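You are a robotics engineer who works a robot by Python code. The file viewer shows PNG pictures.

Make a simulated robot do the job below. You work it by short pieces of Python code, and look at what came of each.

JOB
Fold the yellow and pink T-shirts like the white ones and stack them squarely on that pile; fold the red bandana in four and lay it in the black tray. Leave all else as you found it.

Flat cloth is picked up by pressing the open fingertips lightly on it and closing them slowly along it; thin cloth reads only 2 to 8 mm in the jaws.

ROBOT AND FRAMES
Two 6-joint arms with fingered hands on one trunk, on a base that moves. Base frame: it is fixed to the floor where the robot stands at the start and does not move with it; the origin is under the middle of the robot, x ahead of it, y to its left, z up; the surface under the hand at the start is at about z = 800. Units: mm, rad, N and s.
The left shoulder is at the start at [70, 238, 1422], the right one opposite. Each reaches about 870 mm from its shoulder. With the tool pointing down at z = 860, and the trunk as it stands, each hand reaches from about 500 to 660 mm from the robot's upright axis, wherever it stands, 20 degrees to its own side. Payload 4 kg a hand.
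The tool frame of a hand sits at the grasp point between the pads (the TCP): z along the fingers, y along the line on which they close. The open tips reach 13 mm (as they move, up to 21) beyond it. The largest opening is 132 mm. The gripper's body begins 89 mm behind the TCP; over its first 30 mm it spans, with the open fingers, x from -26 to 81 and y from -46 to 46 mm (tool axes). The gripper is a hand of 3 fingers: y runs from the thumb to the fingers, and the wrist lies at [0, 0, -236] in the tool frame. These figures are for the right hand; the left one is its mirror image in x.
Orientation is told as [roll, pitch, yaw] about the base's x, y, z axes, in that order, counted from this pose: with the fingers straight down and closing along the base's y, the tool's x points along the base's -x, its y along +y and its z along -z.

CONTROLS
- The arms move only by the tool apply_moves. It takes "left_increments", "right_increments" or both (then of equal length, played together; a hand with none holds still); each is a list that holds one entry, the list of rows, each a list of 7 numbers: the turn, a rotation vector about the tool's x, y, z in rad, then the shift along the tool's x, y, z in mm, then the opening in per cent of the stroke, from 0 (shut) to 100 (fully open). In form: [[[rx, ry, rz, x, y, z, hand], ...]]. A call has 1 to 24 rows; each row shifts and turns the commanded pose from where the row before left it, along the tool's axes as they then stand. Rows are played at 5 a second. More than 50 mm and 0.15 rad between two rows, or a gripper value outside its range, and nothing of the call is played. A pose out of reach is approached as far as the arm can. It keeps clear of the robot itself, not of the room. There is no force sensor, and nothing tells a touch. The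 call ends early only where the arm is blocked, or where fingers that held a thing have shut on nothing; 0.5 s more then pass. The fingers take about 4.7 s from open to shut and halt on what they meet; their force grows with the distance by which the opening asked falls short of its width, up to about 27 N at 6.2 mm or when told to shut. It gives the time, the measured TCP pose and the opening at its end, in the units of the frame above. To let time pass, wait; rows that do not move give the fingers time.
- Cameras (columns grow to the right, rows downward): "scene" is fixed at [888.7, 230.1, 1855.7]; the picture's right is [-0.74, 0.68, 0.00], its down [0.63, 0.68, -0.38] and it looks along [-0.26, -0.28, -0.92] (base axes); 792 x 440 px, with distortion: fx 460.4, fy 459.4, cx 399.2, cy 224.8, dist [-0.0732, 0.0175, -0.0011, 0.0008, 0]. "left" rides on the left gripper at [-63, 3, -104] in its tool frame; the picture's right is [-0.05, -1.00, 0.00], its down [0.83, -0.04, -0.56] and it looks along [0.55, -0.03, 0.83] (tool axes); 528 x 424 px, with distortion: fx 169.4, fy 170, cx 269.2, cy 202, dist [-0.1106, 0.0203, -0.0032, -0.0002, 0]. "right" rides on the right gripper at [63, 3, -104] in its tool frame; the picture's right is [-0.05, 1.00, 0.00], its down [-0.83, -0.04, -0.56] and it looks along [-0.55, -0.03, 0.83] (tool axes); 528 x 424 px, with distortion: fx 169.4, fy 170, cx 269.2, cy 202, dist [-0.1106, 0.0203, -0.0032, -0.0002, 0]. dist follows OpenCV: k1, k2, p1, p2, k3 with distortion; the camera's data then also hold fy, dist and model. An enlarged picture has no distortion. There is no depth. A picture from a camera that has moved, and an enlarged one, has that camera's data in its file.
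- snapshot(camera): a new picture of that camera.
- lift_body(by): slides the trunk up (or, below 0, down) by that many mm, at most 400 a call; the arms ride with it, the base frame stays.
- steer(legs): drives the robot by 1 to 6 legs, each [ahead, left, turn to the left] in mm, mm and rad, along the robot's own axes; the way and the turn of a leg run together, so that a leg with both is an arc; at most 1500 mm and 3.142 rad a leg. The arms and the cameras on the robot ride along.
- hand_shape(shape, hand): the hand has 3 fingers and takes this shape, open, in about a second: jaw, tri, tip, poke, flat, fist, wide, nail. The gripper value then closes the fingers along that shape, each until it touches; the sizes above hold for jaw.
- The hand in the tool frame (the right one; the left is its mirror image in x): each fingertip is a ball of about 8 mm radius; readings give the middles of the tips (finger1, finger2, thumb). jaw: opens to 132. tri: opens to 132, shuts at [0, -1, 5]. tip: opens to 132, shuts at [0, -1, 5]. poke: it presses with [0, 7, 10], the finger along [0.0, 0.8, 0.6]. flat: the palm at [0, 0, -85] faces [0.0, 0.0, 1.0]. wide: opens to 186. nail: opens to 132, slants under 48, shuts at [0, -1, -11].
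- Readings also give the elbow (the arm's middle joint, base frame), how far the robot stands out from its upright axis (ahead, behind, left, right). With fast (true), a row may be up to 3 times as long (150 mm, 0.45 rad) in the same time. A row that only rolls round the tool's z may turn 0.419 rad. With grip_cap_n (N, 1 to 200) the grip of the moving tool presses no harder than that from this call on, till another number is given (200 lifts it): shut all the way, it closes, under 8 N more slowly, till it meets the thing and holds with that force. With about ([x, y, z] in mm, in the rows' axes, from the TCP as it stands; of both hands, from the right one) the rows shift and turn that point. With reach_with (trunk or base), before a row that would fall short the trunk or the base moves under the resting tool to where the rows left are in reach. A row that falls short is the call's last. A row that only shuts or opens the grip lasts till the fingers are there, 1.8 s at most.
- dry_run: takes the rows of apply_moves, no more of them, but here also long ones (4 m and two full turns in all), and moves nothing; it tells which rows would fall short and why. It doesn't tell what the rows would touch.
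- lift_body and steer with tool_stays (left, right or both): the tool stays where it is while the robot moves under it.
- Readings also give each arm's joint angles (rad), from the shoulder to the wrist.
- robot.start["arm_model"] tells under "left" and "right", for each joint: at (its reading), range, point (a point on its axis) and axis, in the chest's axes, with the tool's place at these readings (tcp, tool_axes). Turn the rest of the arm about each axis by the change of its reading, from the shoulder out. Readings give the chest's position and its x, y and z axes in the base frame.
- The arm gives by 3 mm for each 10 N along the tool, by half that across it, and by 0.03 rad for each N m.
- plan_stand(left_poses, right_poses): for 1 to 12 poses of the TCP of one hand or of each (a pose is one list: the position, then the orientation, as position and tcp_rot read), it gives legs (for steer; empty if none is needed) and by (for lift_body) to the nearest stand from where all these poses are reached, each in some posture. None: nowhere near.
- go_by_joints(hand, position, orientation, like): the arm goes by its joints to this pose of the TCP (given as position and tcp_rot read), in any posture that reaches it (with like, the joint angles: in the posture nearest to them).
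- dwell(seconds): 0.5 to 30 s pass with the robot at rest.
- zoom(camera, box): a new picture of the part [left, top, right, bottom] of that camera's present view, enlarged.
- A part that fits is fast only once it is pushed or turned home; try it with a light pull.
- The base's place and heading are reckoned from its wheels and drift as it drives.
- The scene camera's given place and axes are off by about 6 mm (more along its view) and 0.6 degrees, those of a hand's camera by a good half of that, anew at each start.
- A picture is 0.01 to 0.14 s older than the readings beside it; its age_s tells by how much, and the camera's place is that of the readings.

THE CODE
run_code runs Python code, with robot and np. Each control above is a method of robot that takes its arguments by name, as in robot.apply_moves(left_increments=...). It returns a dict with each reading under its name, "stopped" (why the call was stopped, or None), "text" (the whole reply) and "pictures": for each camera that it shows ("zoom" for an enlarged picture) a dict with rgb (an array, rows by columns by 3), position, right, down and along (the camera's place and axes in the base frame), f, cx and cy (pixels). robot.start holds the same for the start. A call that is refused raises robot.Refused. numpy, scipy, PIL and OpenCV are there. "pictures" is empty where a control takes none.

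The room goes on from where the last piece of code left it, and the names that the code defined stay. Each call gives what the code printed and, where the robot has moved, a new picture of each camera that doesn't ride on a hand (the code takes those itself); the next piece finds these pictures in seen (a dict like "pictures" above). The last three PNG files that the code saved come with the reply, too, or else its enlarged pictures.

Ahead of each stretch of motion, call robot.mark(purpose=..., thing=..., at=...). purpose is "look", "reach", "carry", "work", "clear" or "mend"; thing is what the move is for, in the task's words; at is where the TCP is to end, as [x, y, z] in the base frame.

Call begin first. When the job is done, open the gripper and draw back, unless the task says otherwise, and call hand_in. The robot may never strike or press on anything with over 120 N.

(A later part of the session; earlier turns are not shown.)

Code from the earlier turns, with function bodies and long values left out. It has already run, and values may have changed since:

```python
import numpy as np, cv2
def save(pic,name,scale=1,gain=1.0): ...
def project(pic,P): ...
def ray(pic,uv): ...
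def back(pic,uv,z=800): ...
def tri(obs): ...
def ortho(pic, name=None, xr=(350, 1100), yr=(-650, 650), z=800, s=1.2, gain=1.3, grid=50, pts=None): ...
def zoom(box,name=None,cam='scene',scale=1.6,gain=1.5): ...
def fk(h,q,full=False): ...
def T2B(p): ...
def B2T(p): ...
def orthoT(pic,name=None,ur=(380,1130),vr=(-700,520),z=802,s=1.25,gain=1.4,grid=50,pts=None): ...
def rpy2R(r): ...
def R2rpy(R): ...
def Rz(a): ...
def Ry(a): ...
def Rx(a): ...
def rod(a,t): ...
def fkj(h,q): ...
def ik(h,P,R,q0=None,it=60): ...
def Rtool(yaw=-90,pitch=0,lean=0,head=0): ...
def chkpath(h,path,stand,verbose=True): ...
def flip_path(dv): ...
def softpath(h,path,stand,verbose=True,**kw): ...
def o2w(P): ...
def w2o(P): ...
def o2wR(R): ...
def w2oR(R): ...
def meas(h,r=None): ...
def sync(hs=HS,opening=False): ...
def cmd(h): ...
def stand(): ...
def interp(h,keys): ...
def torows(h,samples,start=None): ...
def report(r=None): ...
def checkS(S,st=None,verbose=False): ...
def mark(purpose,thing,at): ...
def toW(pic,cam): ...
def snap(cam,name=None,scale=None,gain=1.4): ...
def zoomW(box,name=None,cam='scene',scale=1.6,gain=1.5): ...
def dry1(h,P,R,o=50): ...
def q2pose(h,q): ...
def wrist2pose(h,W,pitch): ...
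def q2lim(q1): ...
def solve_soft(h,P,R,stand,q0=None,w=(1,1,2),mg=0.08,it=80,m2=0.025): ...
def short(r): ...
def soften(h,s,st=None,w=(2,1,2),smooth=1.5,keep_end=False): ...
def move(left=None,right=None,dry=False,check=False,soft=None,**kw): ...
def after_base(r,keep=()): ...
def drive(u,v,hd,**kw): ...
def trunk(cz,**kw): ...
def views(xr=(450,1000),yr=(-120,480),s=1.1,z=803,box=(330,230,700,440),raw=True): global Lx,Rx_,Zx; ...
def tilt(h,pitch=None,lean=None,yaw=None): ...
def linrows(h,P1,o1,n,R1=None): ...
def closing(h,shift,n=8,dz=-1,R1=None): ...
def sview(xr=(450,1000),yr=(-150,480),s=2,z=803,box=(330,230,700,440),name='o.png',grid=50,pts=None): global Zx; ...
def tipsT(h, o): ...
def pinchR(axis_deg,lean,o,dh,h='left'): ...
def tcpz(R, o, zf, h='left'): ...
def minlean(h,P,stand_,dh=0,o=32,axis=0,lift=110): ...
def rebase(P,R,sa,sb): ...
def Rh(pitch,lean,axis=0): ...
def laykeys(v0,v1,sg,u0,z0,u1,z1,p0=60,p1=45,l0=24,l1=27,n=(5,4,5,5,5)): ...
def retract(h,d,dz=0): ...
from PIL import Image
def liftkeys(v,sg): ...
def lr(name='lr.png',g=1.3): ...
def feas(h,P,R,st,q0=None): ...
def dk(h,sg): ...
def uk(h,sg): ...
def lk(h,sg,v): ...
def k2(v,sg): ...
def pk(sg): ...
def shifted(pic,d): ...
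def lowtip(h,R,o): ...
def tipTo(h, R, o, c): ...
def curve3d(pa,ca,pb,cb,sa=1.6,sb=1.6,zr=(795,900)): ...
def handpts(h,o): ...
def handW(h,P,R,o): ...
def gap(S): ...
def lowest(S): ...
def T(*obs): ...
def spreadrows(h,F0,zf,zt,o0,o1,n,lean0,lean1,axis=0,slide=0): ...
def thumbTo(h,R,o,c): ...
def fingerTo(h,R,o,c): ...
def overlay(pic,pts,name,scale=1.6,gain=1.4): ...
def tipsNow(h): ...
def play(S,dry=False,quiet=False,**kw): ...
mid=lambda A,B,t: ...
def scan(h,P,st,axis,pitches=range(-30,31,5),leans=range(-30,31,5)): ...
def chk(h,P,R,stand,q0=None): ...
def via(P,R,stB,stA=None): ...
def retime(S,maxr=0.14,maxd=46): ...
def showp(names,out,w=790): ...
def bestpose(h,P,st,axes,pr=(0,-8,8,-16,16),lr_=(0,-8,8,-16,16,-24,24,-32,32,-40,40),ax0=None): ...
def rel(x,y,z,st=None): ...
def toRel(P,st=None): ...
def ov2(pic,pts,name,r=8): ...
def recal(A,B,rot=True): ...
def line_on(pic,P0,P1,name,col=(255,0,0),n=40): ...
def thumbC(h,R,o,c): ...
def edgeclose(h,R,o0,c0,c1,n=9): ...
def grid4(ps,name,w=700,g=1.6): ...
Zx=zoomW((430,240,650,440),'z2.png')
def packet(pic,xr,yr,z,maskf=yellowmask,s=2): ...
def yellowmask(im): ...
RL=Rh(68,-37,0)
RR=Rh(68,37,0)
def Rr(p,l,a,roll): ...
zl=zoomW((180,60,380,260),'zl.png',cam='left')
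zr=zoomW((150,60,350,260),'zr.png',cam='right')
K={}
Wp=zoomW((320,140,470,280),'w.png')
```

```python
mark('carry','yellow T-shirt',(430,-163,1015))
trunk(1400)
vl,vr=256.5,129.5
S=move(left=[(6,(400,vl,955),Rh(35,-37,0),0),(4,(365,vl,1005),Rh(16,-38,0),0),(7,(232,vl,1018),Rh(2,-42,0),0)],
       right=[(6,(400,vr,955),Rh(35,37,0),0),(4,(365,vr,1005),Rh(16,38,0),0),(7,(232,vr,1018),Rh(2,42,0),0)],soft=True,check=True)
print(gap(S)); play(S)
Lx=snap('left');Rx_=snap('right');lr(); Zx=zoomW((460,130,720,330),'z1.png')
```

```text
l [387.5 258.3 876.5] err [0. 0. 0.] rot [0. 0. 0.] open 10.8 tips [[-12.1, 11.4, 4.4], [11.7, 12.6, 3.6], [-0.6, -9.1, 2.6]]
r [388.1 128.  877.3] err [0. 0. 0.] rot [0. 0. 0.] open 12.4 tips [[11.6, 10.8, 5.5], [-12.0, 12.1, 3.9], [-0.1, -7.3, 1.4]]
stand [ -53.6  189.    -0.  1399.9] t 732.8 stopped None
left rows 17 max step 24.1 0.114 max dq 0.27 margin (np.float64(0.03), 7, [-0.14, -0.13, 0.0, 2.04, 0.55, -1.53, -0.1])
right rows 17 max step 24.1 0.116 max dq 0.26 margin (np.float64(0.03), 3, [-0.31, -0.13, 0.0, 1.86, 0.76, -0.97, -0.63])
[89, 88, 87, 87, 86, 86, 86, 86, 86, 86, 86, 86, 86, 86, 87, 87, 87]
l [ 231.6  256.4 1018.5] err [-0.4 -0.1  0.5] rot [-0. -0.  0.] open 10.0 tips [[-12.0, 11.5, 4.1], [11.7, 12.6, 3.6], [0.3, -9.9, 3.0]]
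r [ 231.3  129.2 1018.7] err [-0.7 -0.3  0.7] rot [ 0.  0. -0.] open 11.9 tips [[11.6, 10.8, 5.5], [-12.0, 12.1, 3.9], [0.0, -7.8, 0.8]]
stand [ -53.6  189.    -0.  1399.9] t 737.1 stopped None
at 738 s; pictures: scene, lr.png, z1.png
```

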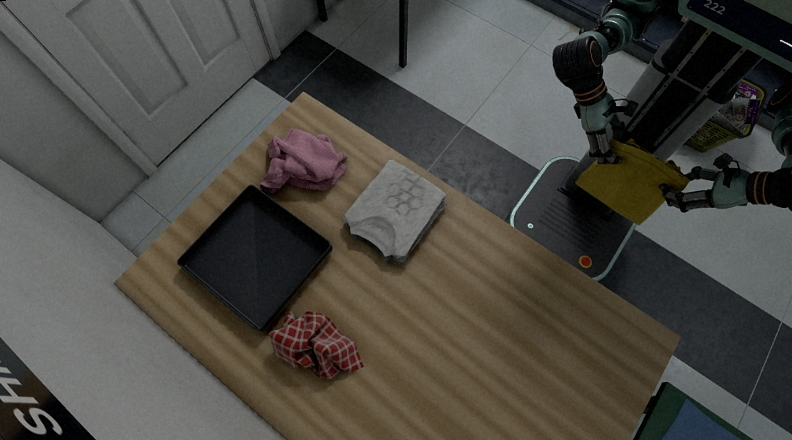

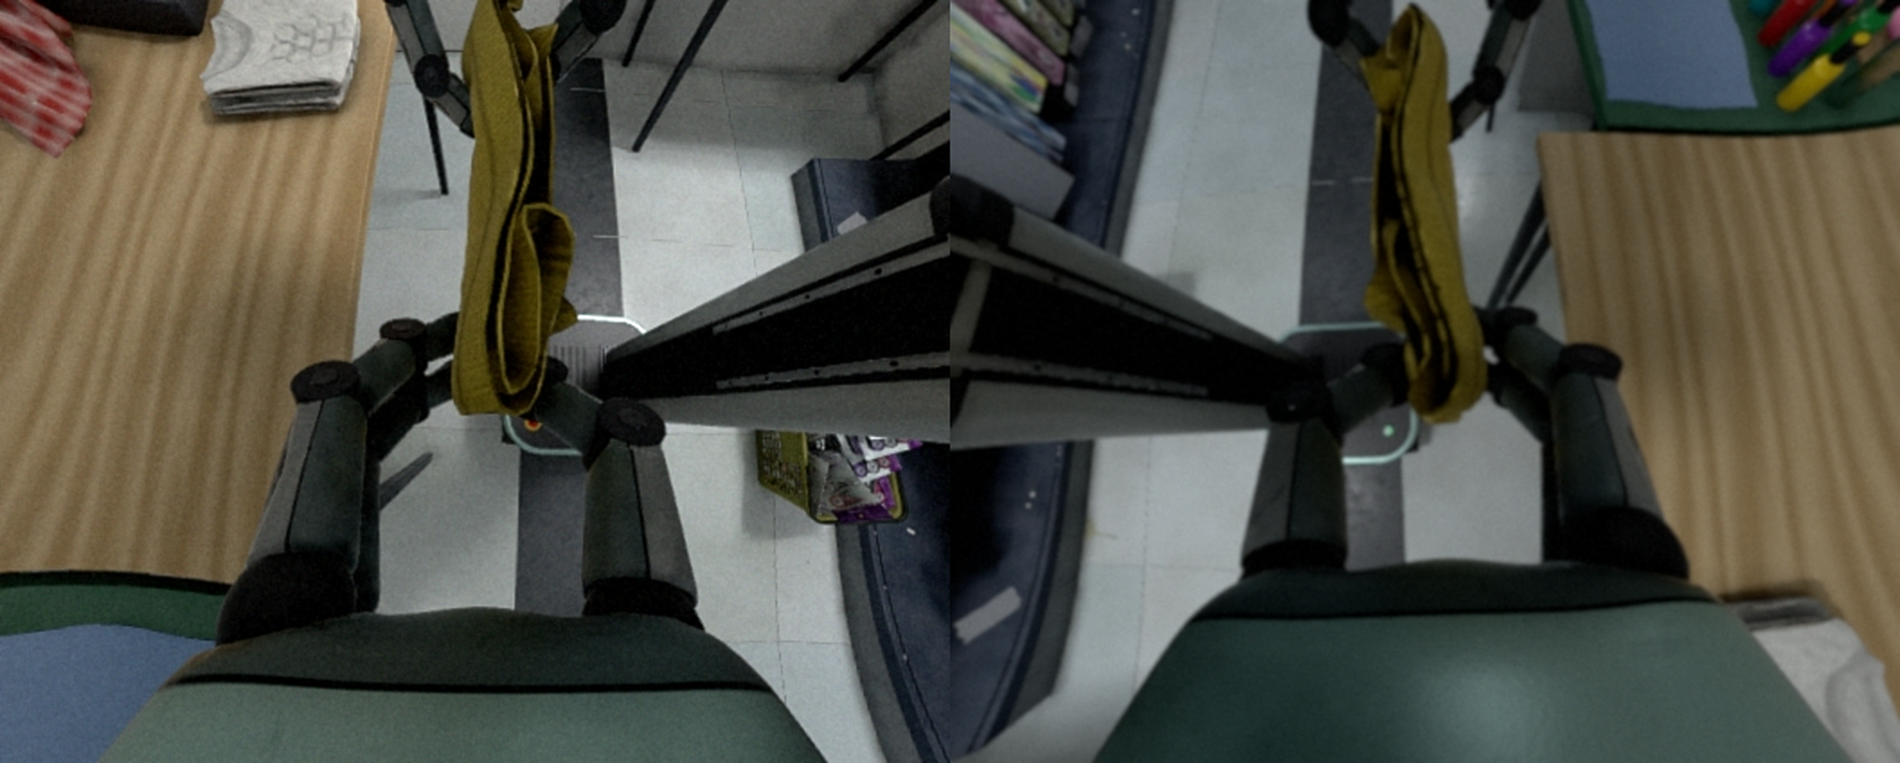

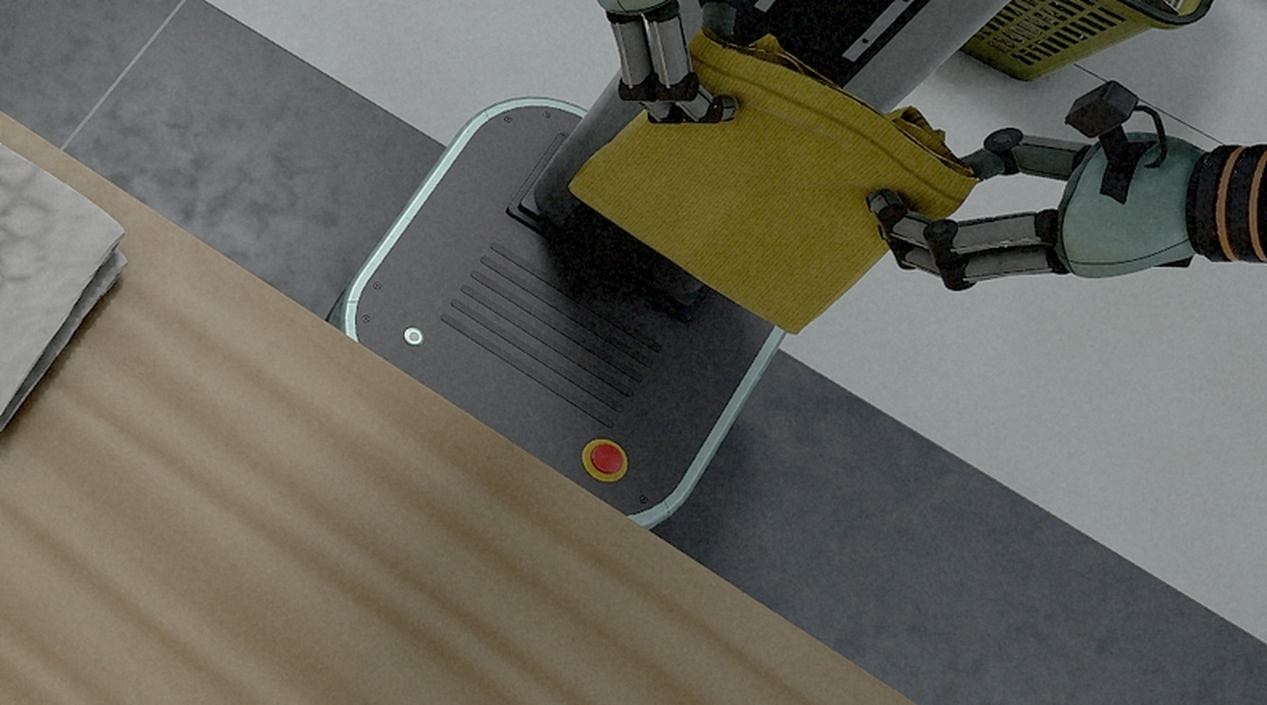

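```python
def onU(pic,px,u):
    d=ray(pic,np.array(px,float)/1.6); o=np.array(pic['position']); return o+d*((u-o[0])/d[:,0])[:,None]
for u in (226,232,238,244): print(u,np.round(onU(Zx,[(570,187),(795,335)],u)).tolist())
# centre offset of packet in robot frame ~ -2
drive(150,-241,2)
Lx=snap('left');Rx_=snap('right');lr(); Zx=zoomW((320,110,520,290),'z1.png')
overlay(Zx,list(tipsNow('left'))+list(tipsNow('right')),'z1.png')
```

```text
226 [[226.0, 95.0, 850.0], [226.0, 279.0, 837.0]]
232 [[232.0, 95.0, 859.0], [232.0, 277.0, 846.0]]
238 [[238.0, 94.0, 868.0], [238.0, 275.0, 854.0]]
244 [[244.0, 94.0, 877.0], [244.0, 274.0, 863.0]]
l [ 436.9 -175.4 1018.5] err [0. 0. 0.] rot [0. 0. 0.] open 10.0 tips [[-12.0, 11.5, 4.1], [11.7, 12.6, 3.6], [0.3, -9.9, 3.0]]
r [ 441.6 -302.7 1018.1] err [0. 0. 0.] rot [0. 0. 0.] open 11.9 tips [[11.6, 10.8, 5.5], [-12.0, 12.1, 3.9], [0.0, -7.8, 0.8]]
stand [ 146.4 -253.     2.2 1399.9] t 741.4 stopped None
at 743 s; pictures: scene, lr.png, z1.png
```

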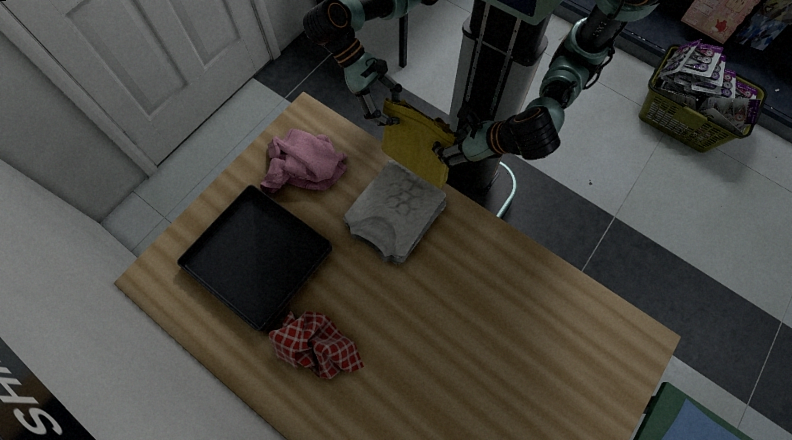

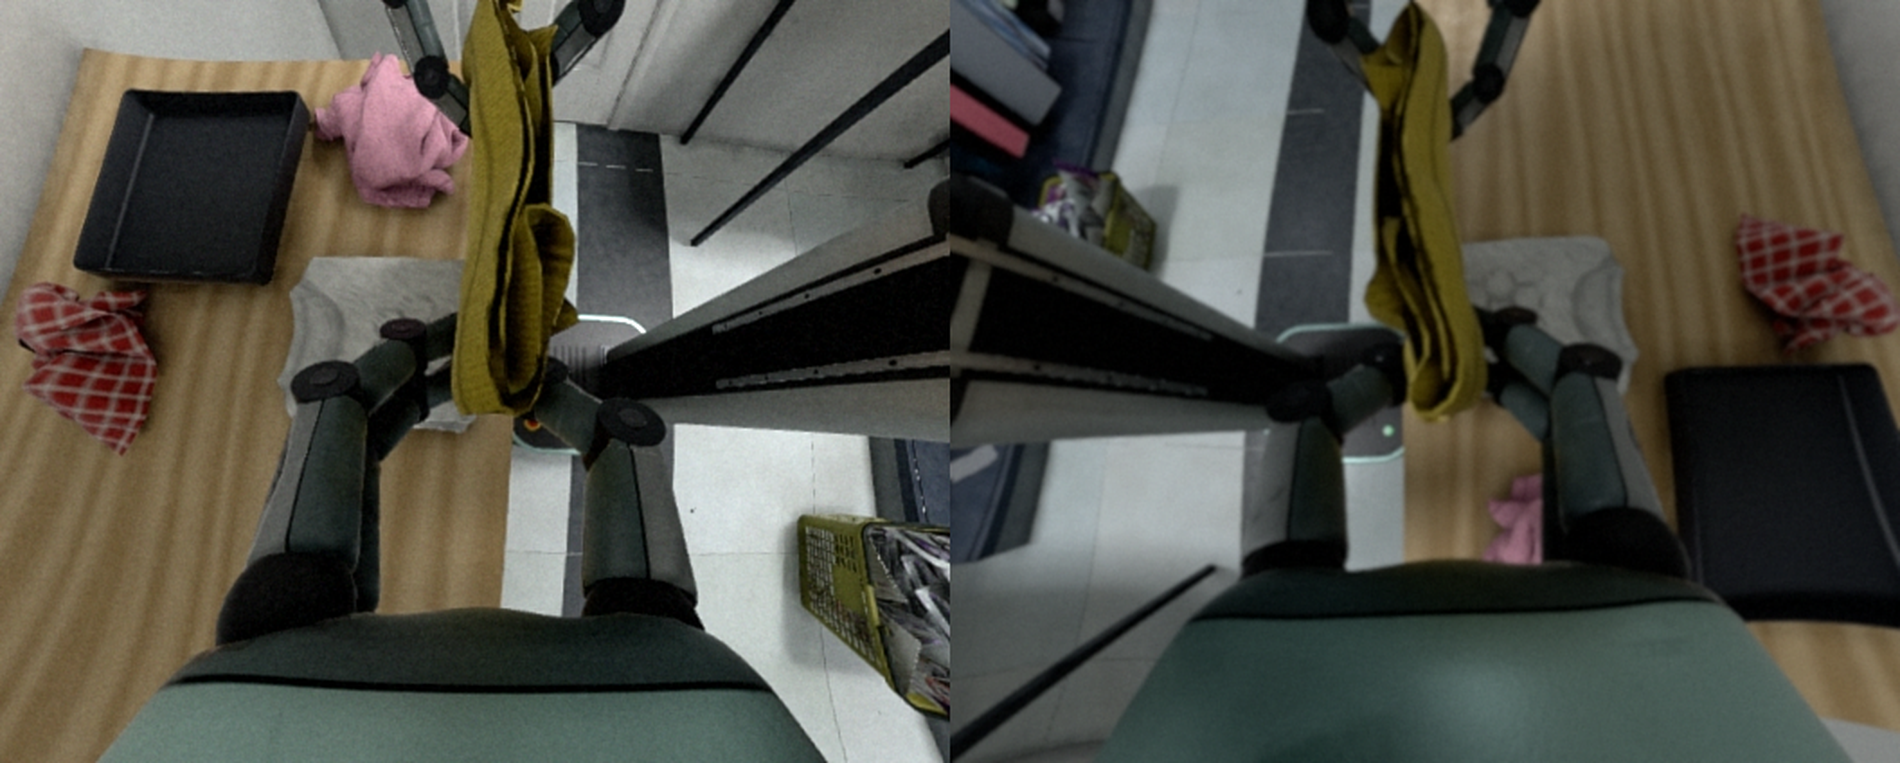

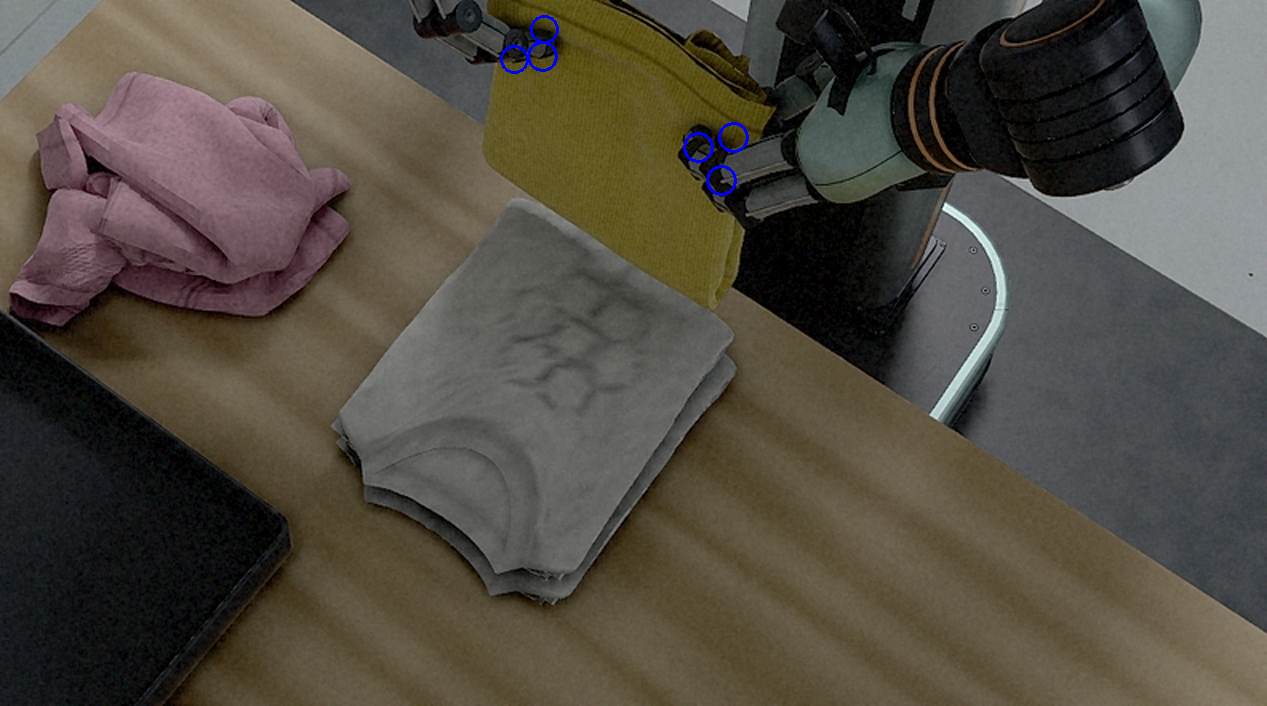

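```python
print(np.round(onU(Zx,[(487,163)],447)),np.round(onU(Zx,[(712,308)],440)))
print(np.round(back(Zx,np.array([(512,198),(733,330),(339,414),(566,572)])/1.6,834)))
hd=2.2
def lay(c,z,p,l,o=0):
    c=np.array(c,float); e=np.array([-np.sin(np.radians(hd)),np.cos(np.radians(hd))])
    return {h:(np.append(c+s*63.6*e,z),Rh(p,-s*l,hd),o) for h,s in (('left',1),('right',-1))}
def two(keys):
    return dict(left=[(n,)+k['left'] for n,k in keys],right=[(n,)+k['right'] for n,k in keys])
def vline(u): return -226+(u-437)*np.tan(np.radians(2.6))
keys=[(3,lay((439,vline(439)),1000,0,42)),(4,lay((480,vline(480)),982,-2,42)),(4,lay((535,vline(535)),945,-12,41))]
S=move(**two(keys),soft=True,check=True); print(gap(S))
keys2=keys+[(4,lay((578,vline(578)),900,-28,39)),(4,lay((597,vline(597)),868,-40,37))]
S2=move(**two(keys2),soft=True,check=True); print(lowest(S2))
for (P,R,o) in S2['left'][::2]: print(np.round(P),np.round(R[:,2],2),np.round(R[:,1],2))
```

```text
[[ 447. -340.  857.]] [[ 440. -165.  845.]]
[[ 447. -320.  834.]
 [ 440. -148.  834.]
 [ 636. -312.  834.]
 [ 634. -136.  834.]]
left rows 11 max step 20.4 0.055 max dq 0.11 margin (np.float64(0.09), 0, [-0.35, -0.07, 0.0, 2.33, 0.71, -1.89, 0.23])
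right rows 11 max step 20.4 0.058 max dq 0.11 margin (np.float64(0.01), 2, [-0.36, -0.15, 0.0, 2.26, 0.69, -1.87, 0.17])
[87, 87, 87, 87, 87, 87, 87, 87, 87, 87, 87]
left rows 19 max step 17.7 0.076 max dq 0.22 margin (np.float64(0.09), 0, [-0.35, -0.07, 0.0, 2.33, 0.71, -1.89, 0.23])
right rows 19 max step 17.7 0.076 max dq 0.22 margin (np.float64(0.01), 2, [-0.36, -0.15, 0.0, 2.26, 0.69, -1.87, 0.17])
{'left': [994, 987, 980, 976, 971, 967, 962, 954, 945, 934, 923, 912, 899, 887, 877, 867, 857, 849, 844], 'right': [994, 987, 980, 975, 971, 967, 962, 954, 945, 934, 923, 912, 899, 887, 877, 867, 857, 849, 844]}
[ 437. -171. 1014.] [ 0.04 -0.67 -0.74] [1.   0.04 0.03]
[ 437. -162. 1000.] [ 0.03 -0.67 -0.74] [1.   0.04 0.  ]
[ 451. -161.  991.] [ 0.01 -0.67 -0.74] [ 1.    0.04 -0.02]
[ 478. -160.  982.] [-0.   -0.67 -0.74] [ 1.    0.04 -0.03]
[ 505. -159.  966.] [-0.05 -0.67 -0.74] [ 0.99  0.04 -0.1 ]
[ 533. -158.  945.] [-0.13 -0.66 -0.74] [ 0.98  0.04 -0.21]
[ 557. -157.  922.] [-0.23 -0.65 -0.72] [ 0.94  0.04 -0.34]
[ 576. -156.  900.] [-0.34 -0.64 -0.69] [ 0.88  0.03 -0.47]
[ 588. -155.  881.] [-0.43 -0.63 -0.64] [ 0.82  0.03 -0.58]
[ 595. -155.  868.] [-0.49 -0.62 -0.61] [ 0.77  0.03 -0.64]
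at 743 s; pictures: none, as the robot has not moved
```

```python
def vline(u): return -220+(u-437)*np.tan(np.radians(2.6))
keys=[(4,lay((441,vline(441)),1003,0,44)),(4,lay((478,vline(478)),985,-2,44)),(4,lay((535,vline(535)),948,-12,43))]
S=move(**two(keys),soft=True,check=True); print(gap(S))
mark('carry','yellow T-shirt',(597,-150,868))
play(S)
Lx=snap('left');Rx_=snap('right');lr(); Zx=zoomW((320,110,520,290),'z1.png')
```

```text
left rows 12 max step 21.0 0.055 max dq 0.11 margin (np.float64(0.1), 0, [-0.35, -0.06, 0.0, 2.34, 0.72, -1.89, 0.24])
right rows 12 max step 21.0 0.058 max dq 0.11 margin (np.float64(0.02), 3, [-0.35, -0.14, 0.0, 2.24, 0.74, -1.85, 0.18])
[87, 87, 87, 87, 87, 87, 87, 87, 87, 87, 87, 87]
l [ 532.6 -151.2  948.4] err [0.  0.8 0.4] rot [ 0.   -0.01  0.  ] open 10.0 tips [[-12.0, 11.5, 4.1], [13.1, 10.6, 4.2], [0.3, -9.9, 3.0]]
r [ 537.2 -278.4  948.8] err [-0.2  0.7  0.8] rot [-0.01 -0.    0.  ] open 11.6 tips [[11.6, 10.8, 5.5], [-12.0, 12.1, 3.9], [0.0, -7.8, 0.8]]
stand [ 146.5 -253.1    2.2 1399.9] t 745.5 stopped None
at 746 s; pictures: scene, lr.png, z1.png
```

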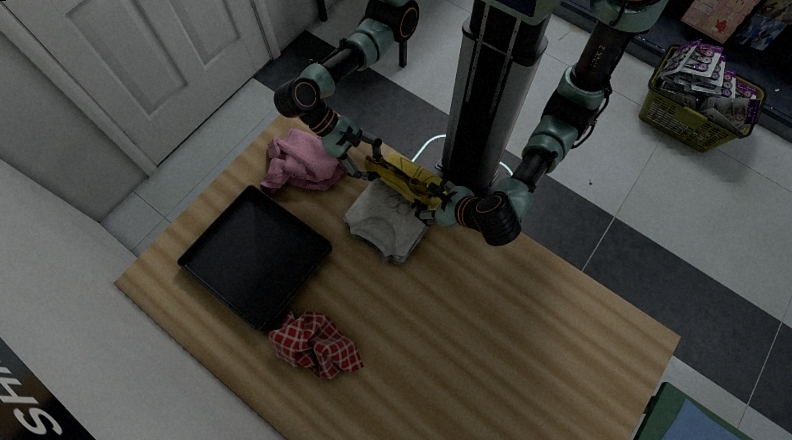

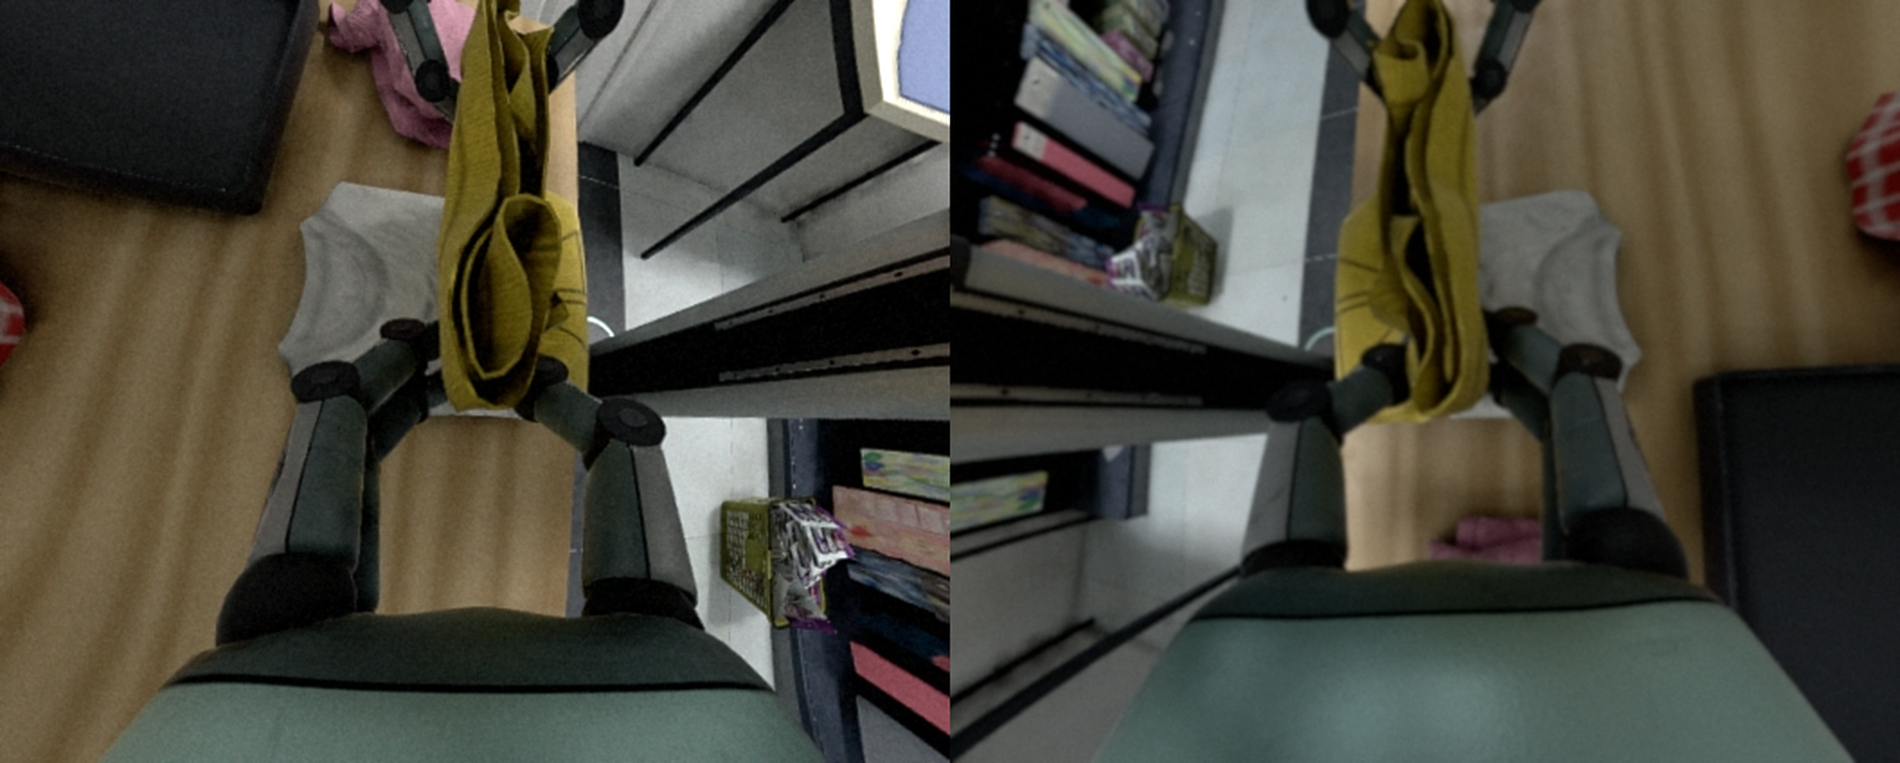

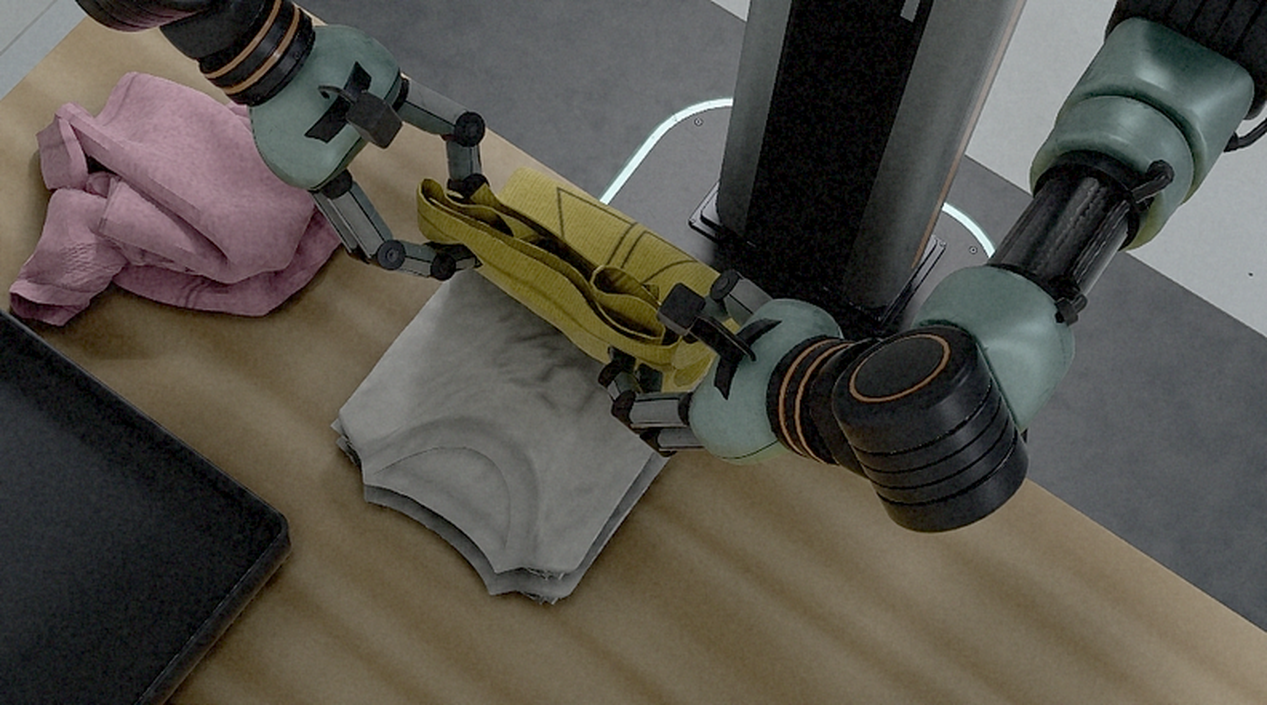

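```python
ims=[ortho(pc,None,xr=(380,720),yr=(-400,-60),z=842,s=1.8,gain=1.5,grid=25) for pc in (Zx,Lx,Rx_)]
Image.fromarray(np.hstack(ims)).save('o.png')
```

```text
at 746 s; pictures: o.png
```

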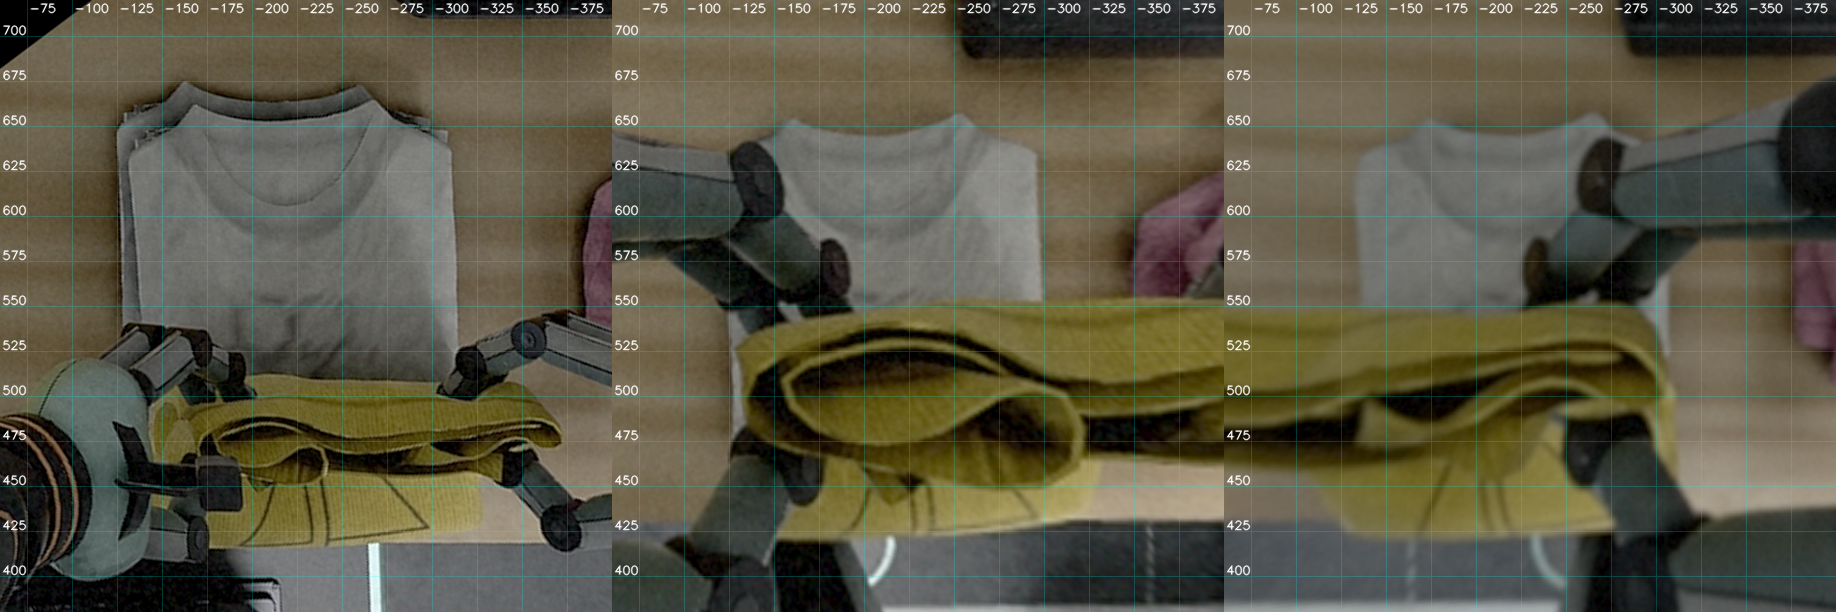

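```python
def vline(u): return -218+(u-437)*np.tan(np.radians(2.6))
keys=[(4,lay((574,vline(574)),918,-24,41)),(5,lay((595,vline(595)),870,-40,38))]
S=move(**two(keys),soft=True,check=True); print(gap(S),lowest(S))
play(S)
Lx=snap('left');Rx_=snap('right');lr(); Zx=zoomW((320,110,520,290),'z1.png')
ims=[ortho(pc,None,xr=(380,720),yr=(-400,-60),z=848,s=1.8,gain=1.5,grid=25) for pc in (Zx,Lx,Rx_)]
Image.fromarray(np.hstack(ims)).save('o.png')
```

```text
left rows 9 max step 14.8 0.07 max dq 0.21 margin (np.float64(0.1), 4, [0.34, 0.01, 0.0, 1.2, 0.77, -1.91, 0.3])
right rows 9 max step 14.8 0.069 max dq 0.22 margin (np.float64(0.04), 0, [0.07, -0.12, 0.0, 1.67, 0.67, -1.88, 0.29])
[87, 87, 87, 87, 86, 86, 86, 86, 86] {'left': [921, 913, 904, 895, 885, 873, 861, 852, 846], 'right': [921, 913, 904, 895, 885, 873, 861, 852, 846]}
l [ 591.4 -146.4  870.7] err [-1.1  0.9  0.7] rot [ 0. -0.  0.] open 7.6 tips [[-12.5, 10.1, 3.6], [12.1, 9.7, 3.7], [0.3, -9.9, 3.0]]
r [ 596.5 -273.6  870.9] err [-1.   0.7  0.9] rot [-0. -0.  0.] open 11.6 tips [[11.9, 11.0, 3.3], [-12.0, 12.1, 3.9], [0.0, -7.8, 0.8]]
stand [ 146.5 -253.1    2.2 1399.9] t 748.9 stopped None
at 749 s; pictures: scene, lr.png, z1.png, o.png
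```

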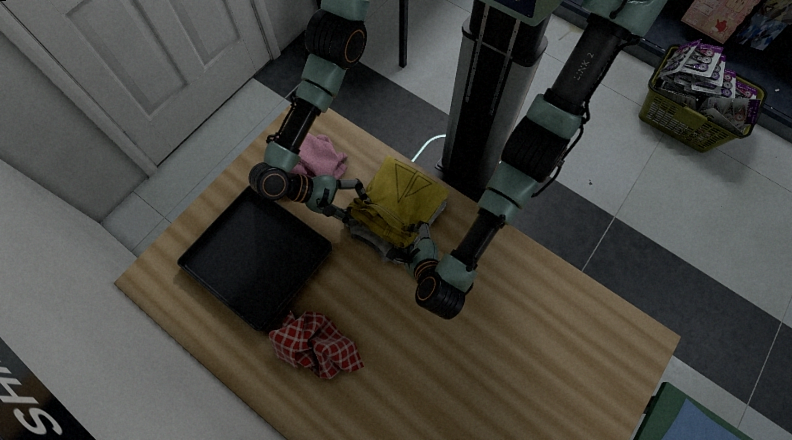

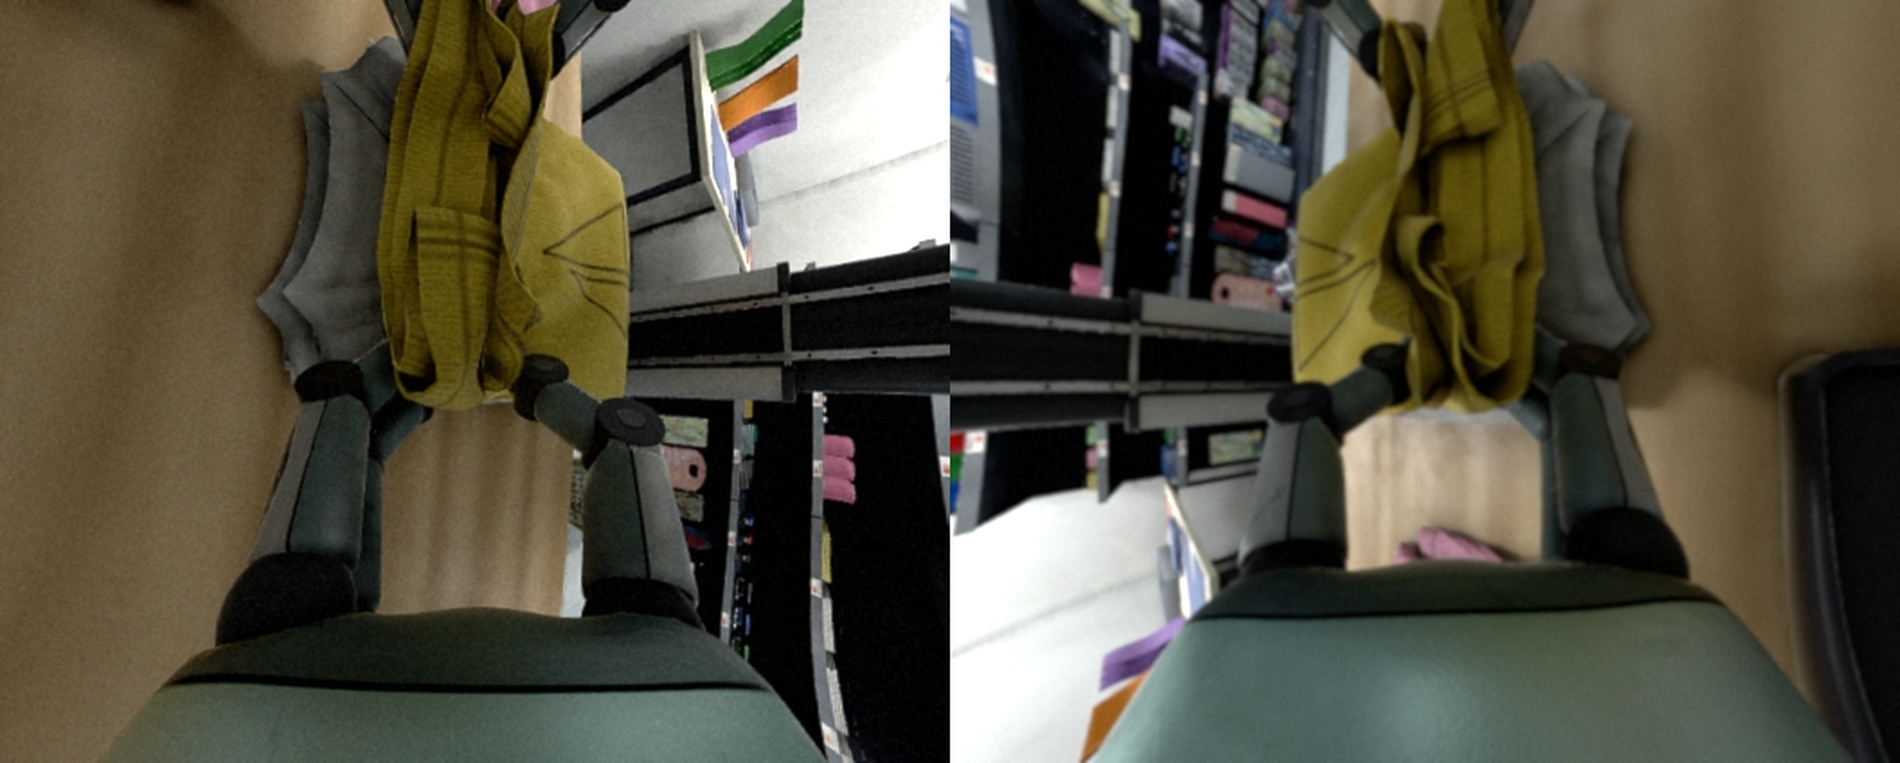

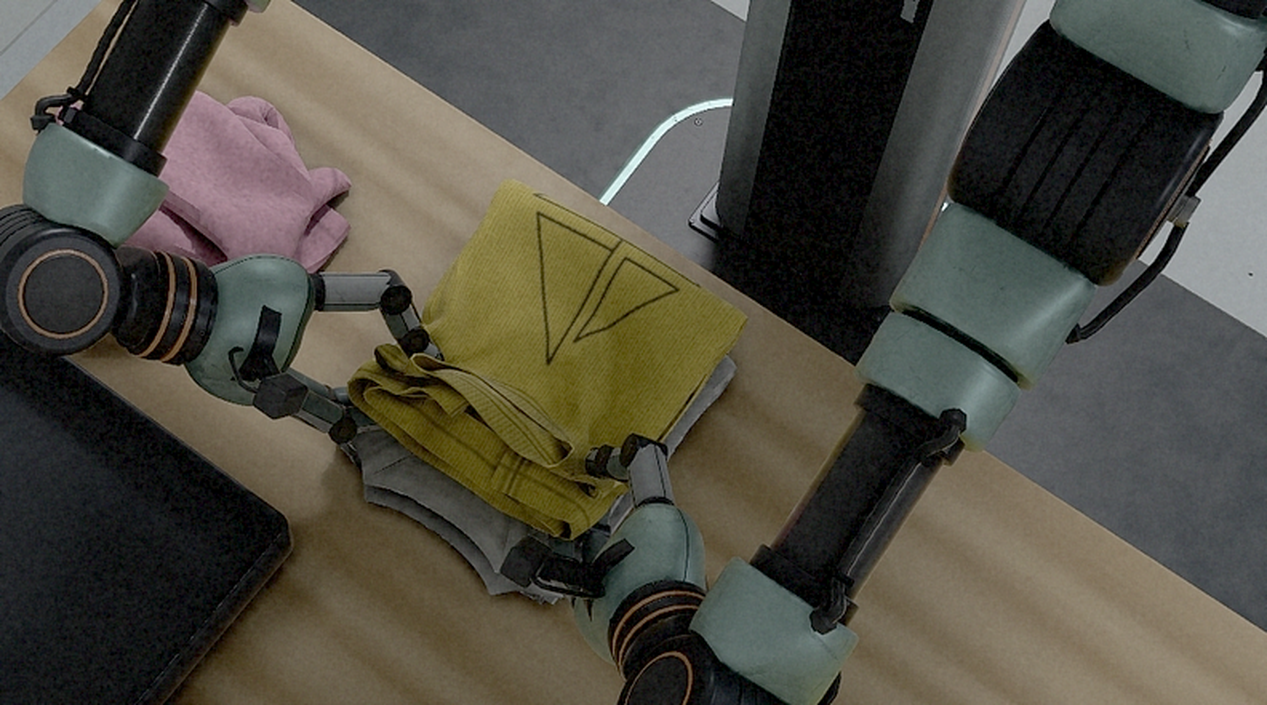

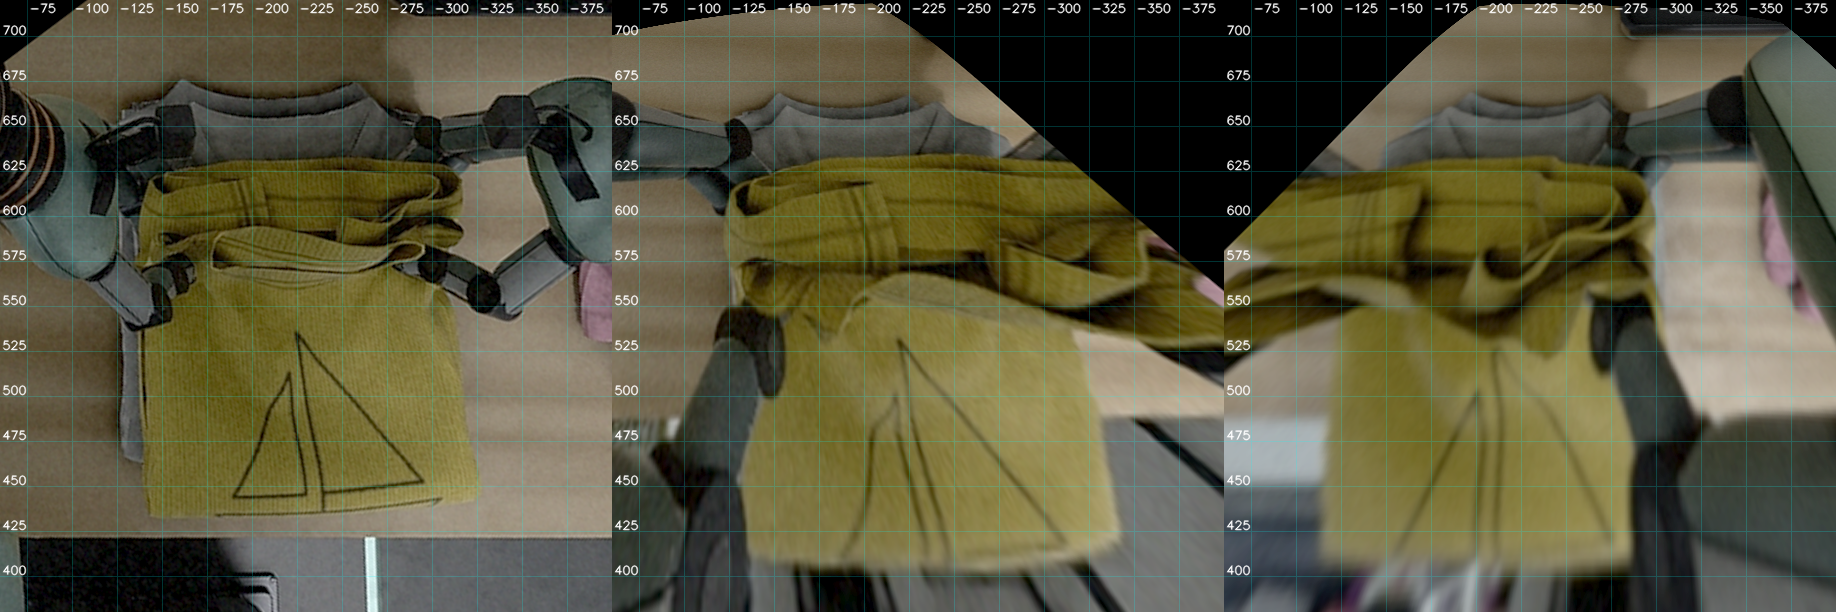

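```python
K={}
for h,s in (('left',1),('right',-1)):
    th=tipsNow(h)[2]; print(np.round(tipsNow(h)))
    l=-s*38; vv=lambda u: th[1]+(u-th[0])*np.tan(np.radians(2.5))
    R1=Rh(-14,l,hd); R2=Rh(4,l,hd); R3=Rh(8,l,hd)
    u0=th[0]
    P1=thumbC(h,R1,32,(u0+2,vv(u0),872)); P2=thumbC(h,R2,36,(u0+32,vv(u0+32),867)); P3=thumbC(h,R3,36,(u0+62,vv(u0+62),868))
    K[h]=[(6,P1,R1,32/1.32),(4,P2,R2,36/1.32),(3,P3,R3,36/1.32),(2,P3+[8,s*8,28],R3,36/1.32),(4,P3+[-10,s*75,85],Rh(6,-s*30,hd),36/1.32)]
S=move(left=K['left'],right=K['right'],soft=True,check=True)
print(gap(S)); lw=lowest(S); print(lw)
if min(min(v) for v in lw.values())>=840:
    mark('clear','yellow T-shirt',K['left'][-1][1]); play(S)
    Lx=snap('left');Rx_=snap('right');lr(); Zx=zoomW((320,110,520,290),'z1.png')
    ims=[ortho(pc,None,xr=(380,720),yr=(-400,-60),z=850,s=1.8,gain=1.5,grid=25) for pc in (Zx,Lx,Rx_)]
    Image.fromarray(np.hstack(ims)).save('o.png')
```

```text
[[ 603. -158.  868.]
 [ 592. -139.  857.]
 [ 582. -148.  875.]]
[[ 607. -262.  867.]
 [ 599. -281.  855.]
 [ 590. -273.  875.]]
left rows 19 max step 27.9 0.092 max dq 0.14 margin (np.float64(0.16), 12, [0.28, -0.0, 0.0, 1.25, 0.67, -1.43, -0.11])
right rows 19 max step 27.9 0.092 max dq 0.15 margin (np.float64(0.04), 10, [0.25, -0.12, 0.0, 1.27, 0.55, -1.43, -0.06])
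[86, 87, 87, 88, 88, 89, 89, 89, 89, 89, 88, 88, 89, 94, 105, 130, 172, 214, 235]
{'left': [846, 845, 844, 843, 843, 844, 846, 849, 852, 854, 856, 857, 859, 870, 887, 903, 920, 935, 944], 'right': [846, 845, 844, 843, 843, 844, 846, 849, 852, 854, 856, 857, 859, 870, 887, 903, 920, 935, 944]}
l [659.4 -66.9 960.5] err [-0.8  0.6  1. ] rot [-0.  0. -0.] open 35.4 tips [[-12.2, 25.2, 5.1], [11.7, 26.3, 5.3], [0.1, -27.3, 4.7]]
r [ 667.6 -345.5  960.6] err [-0.6  1.4  1.1] rot [0. 0. 0.] open 35.1 tips [[11.6, 26.0, 5.2], [-12.2, 25.9, 5.6], [0.3, -27.8, 4.3]]
stand [ 146.5 -253.1    2.2 1399.9] t 754.0 stopped None
at 754 s; pictures: scene, lr.png, z1.png, o.png
```

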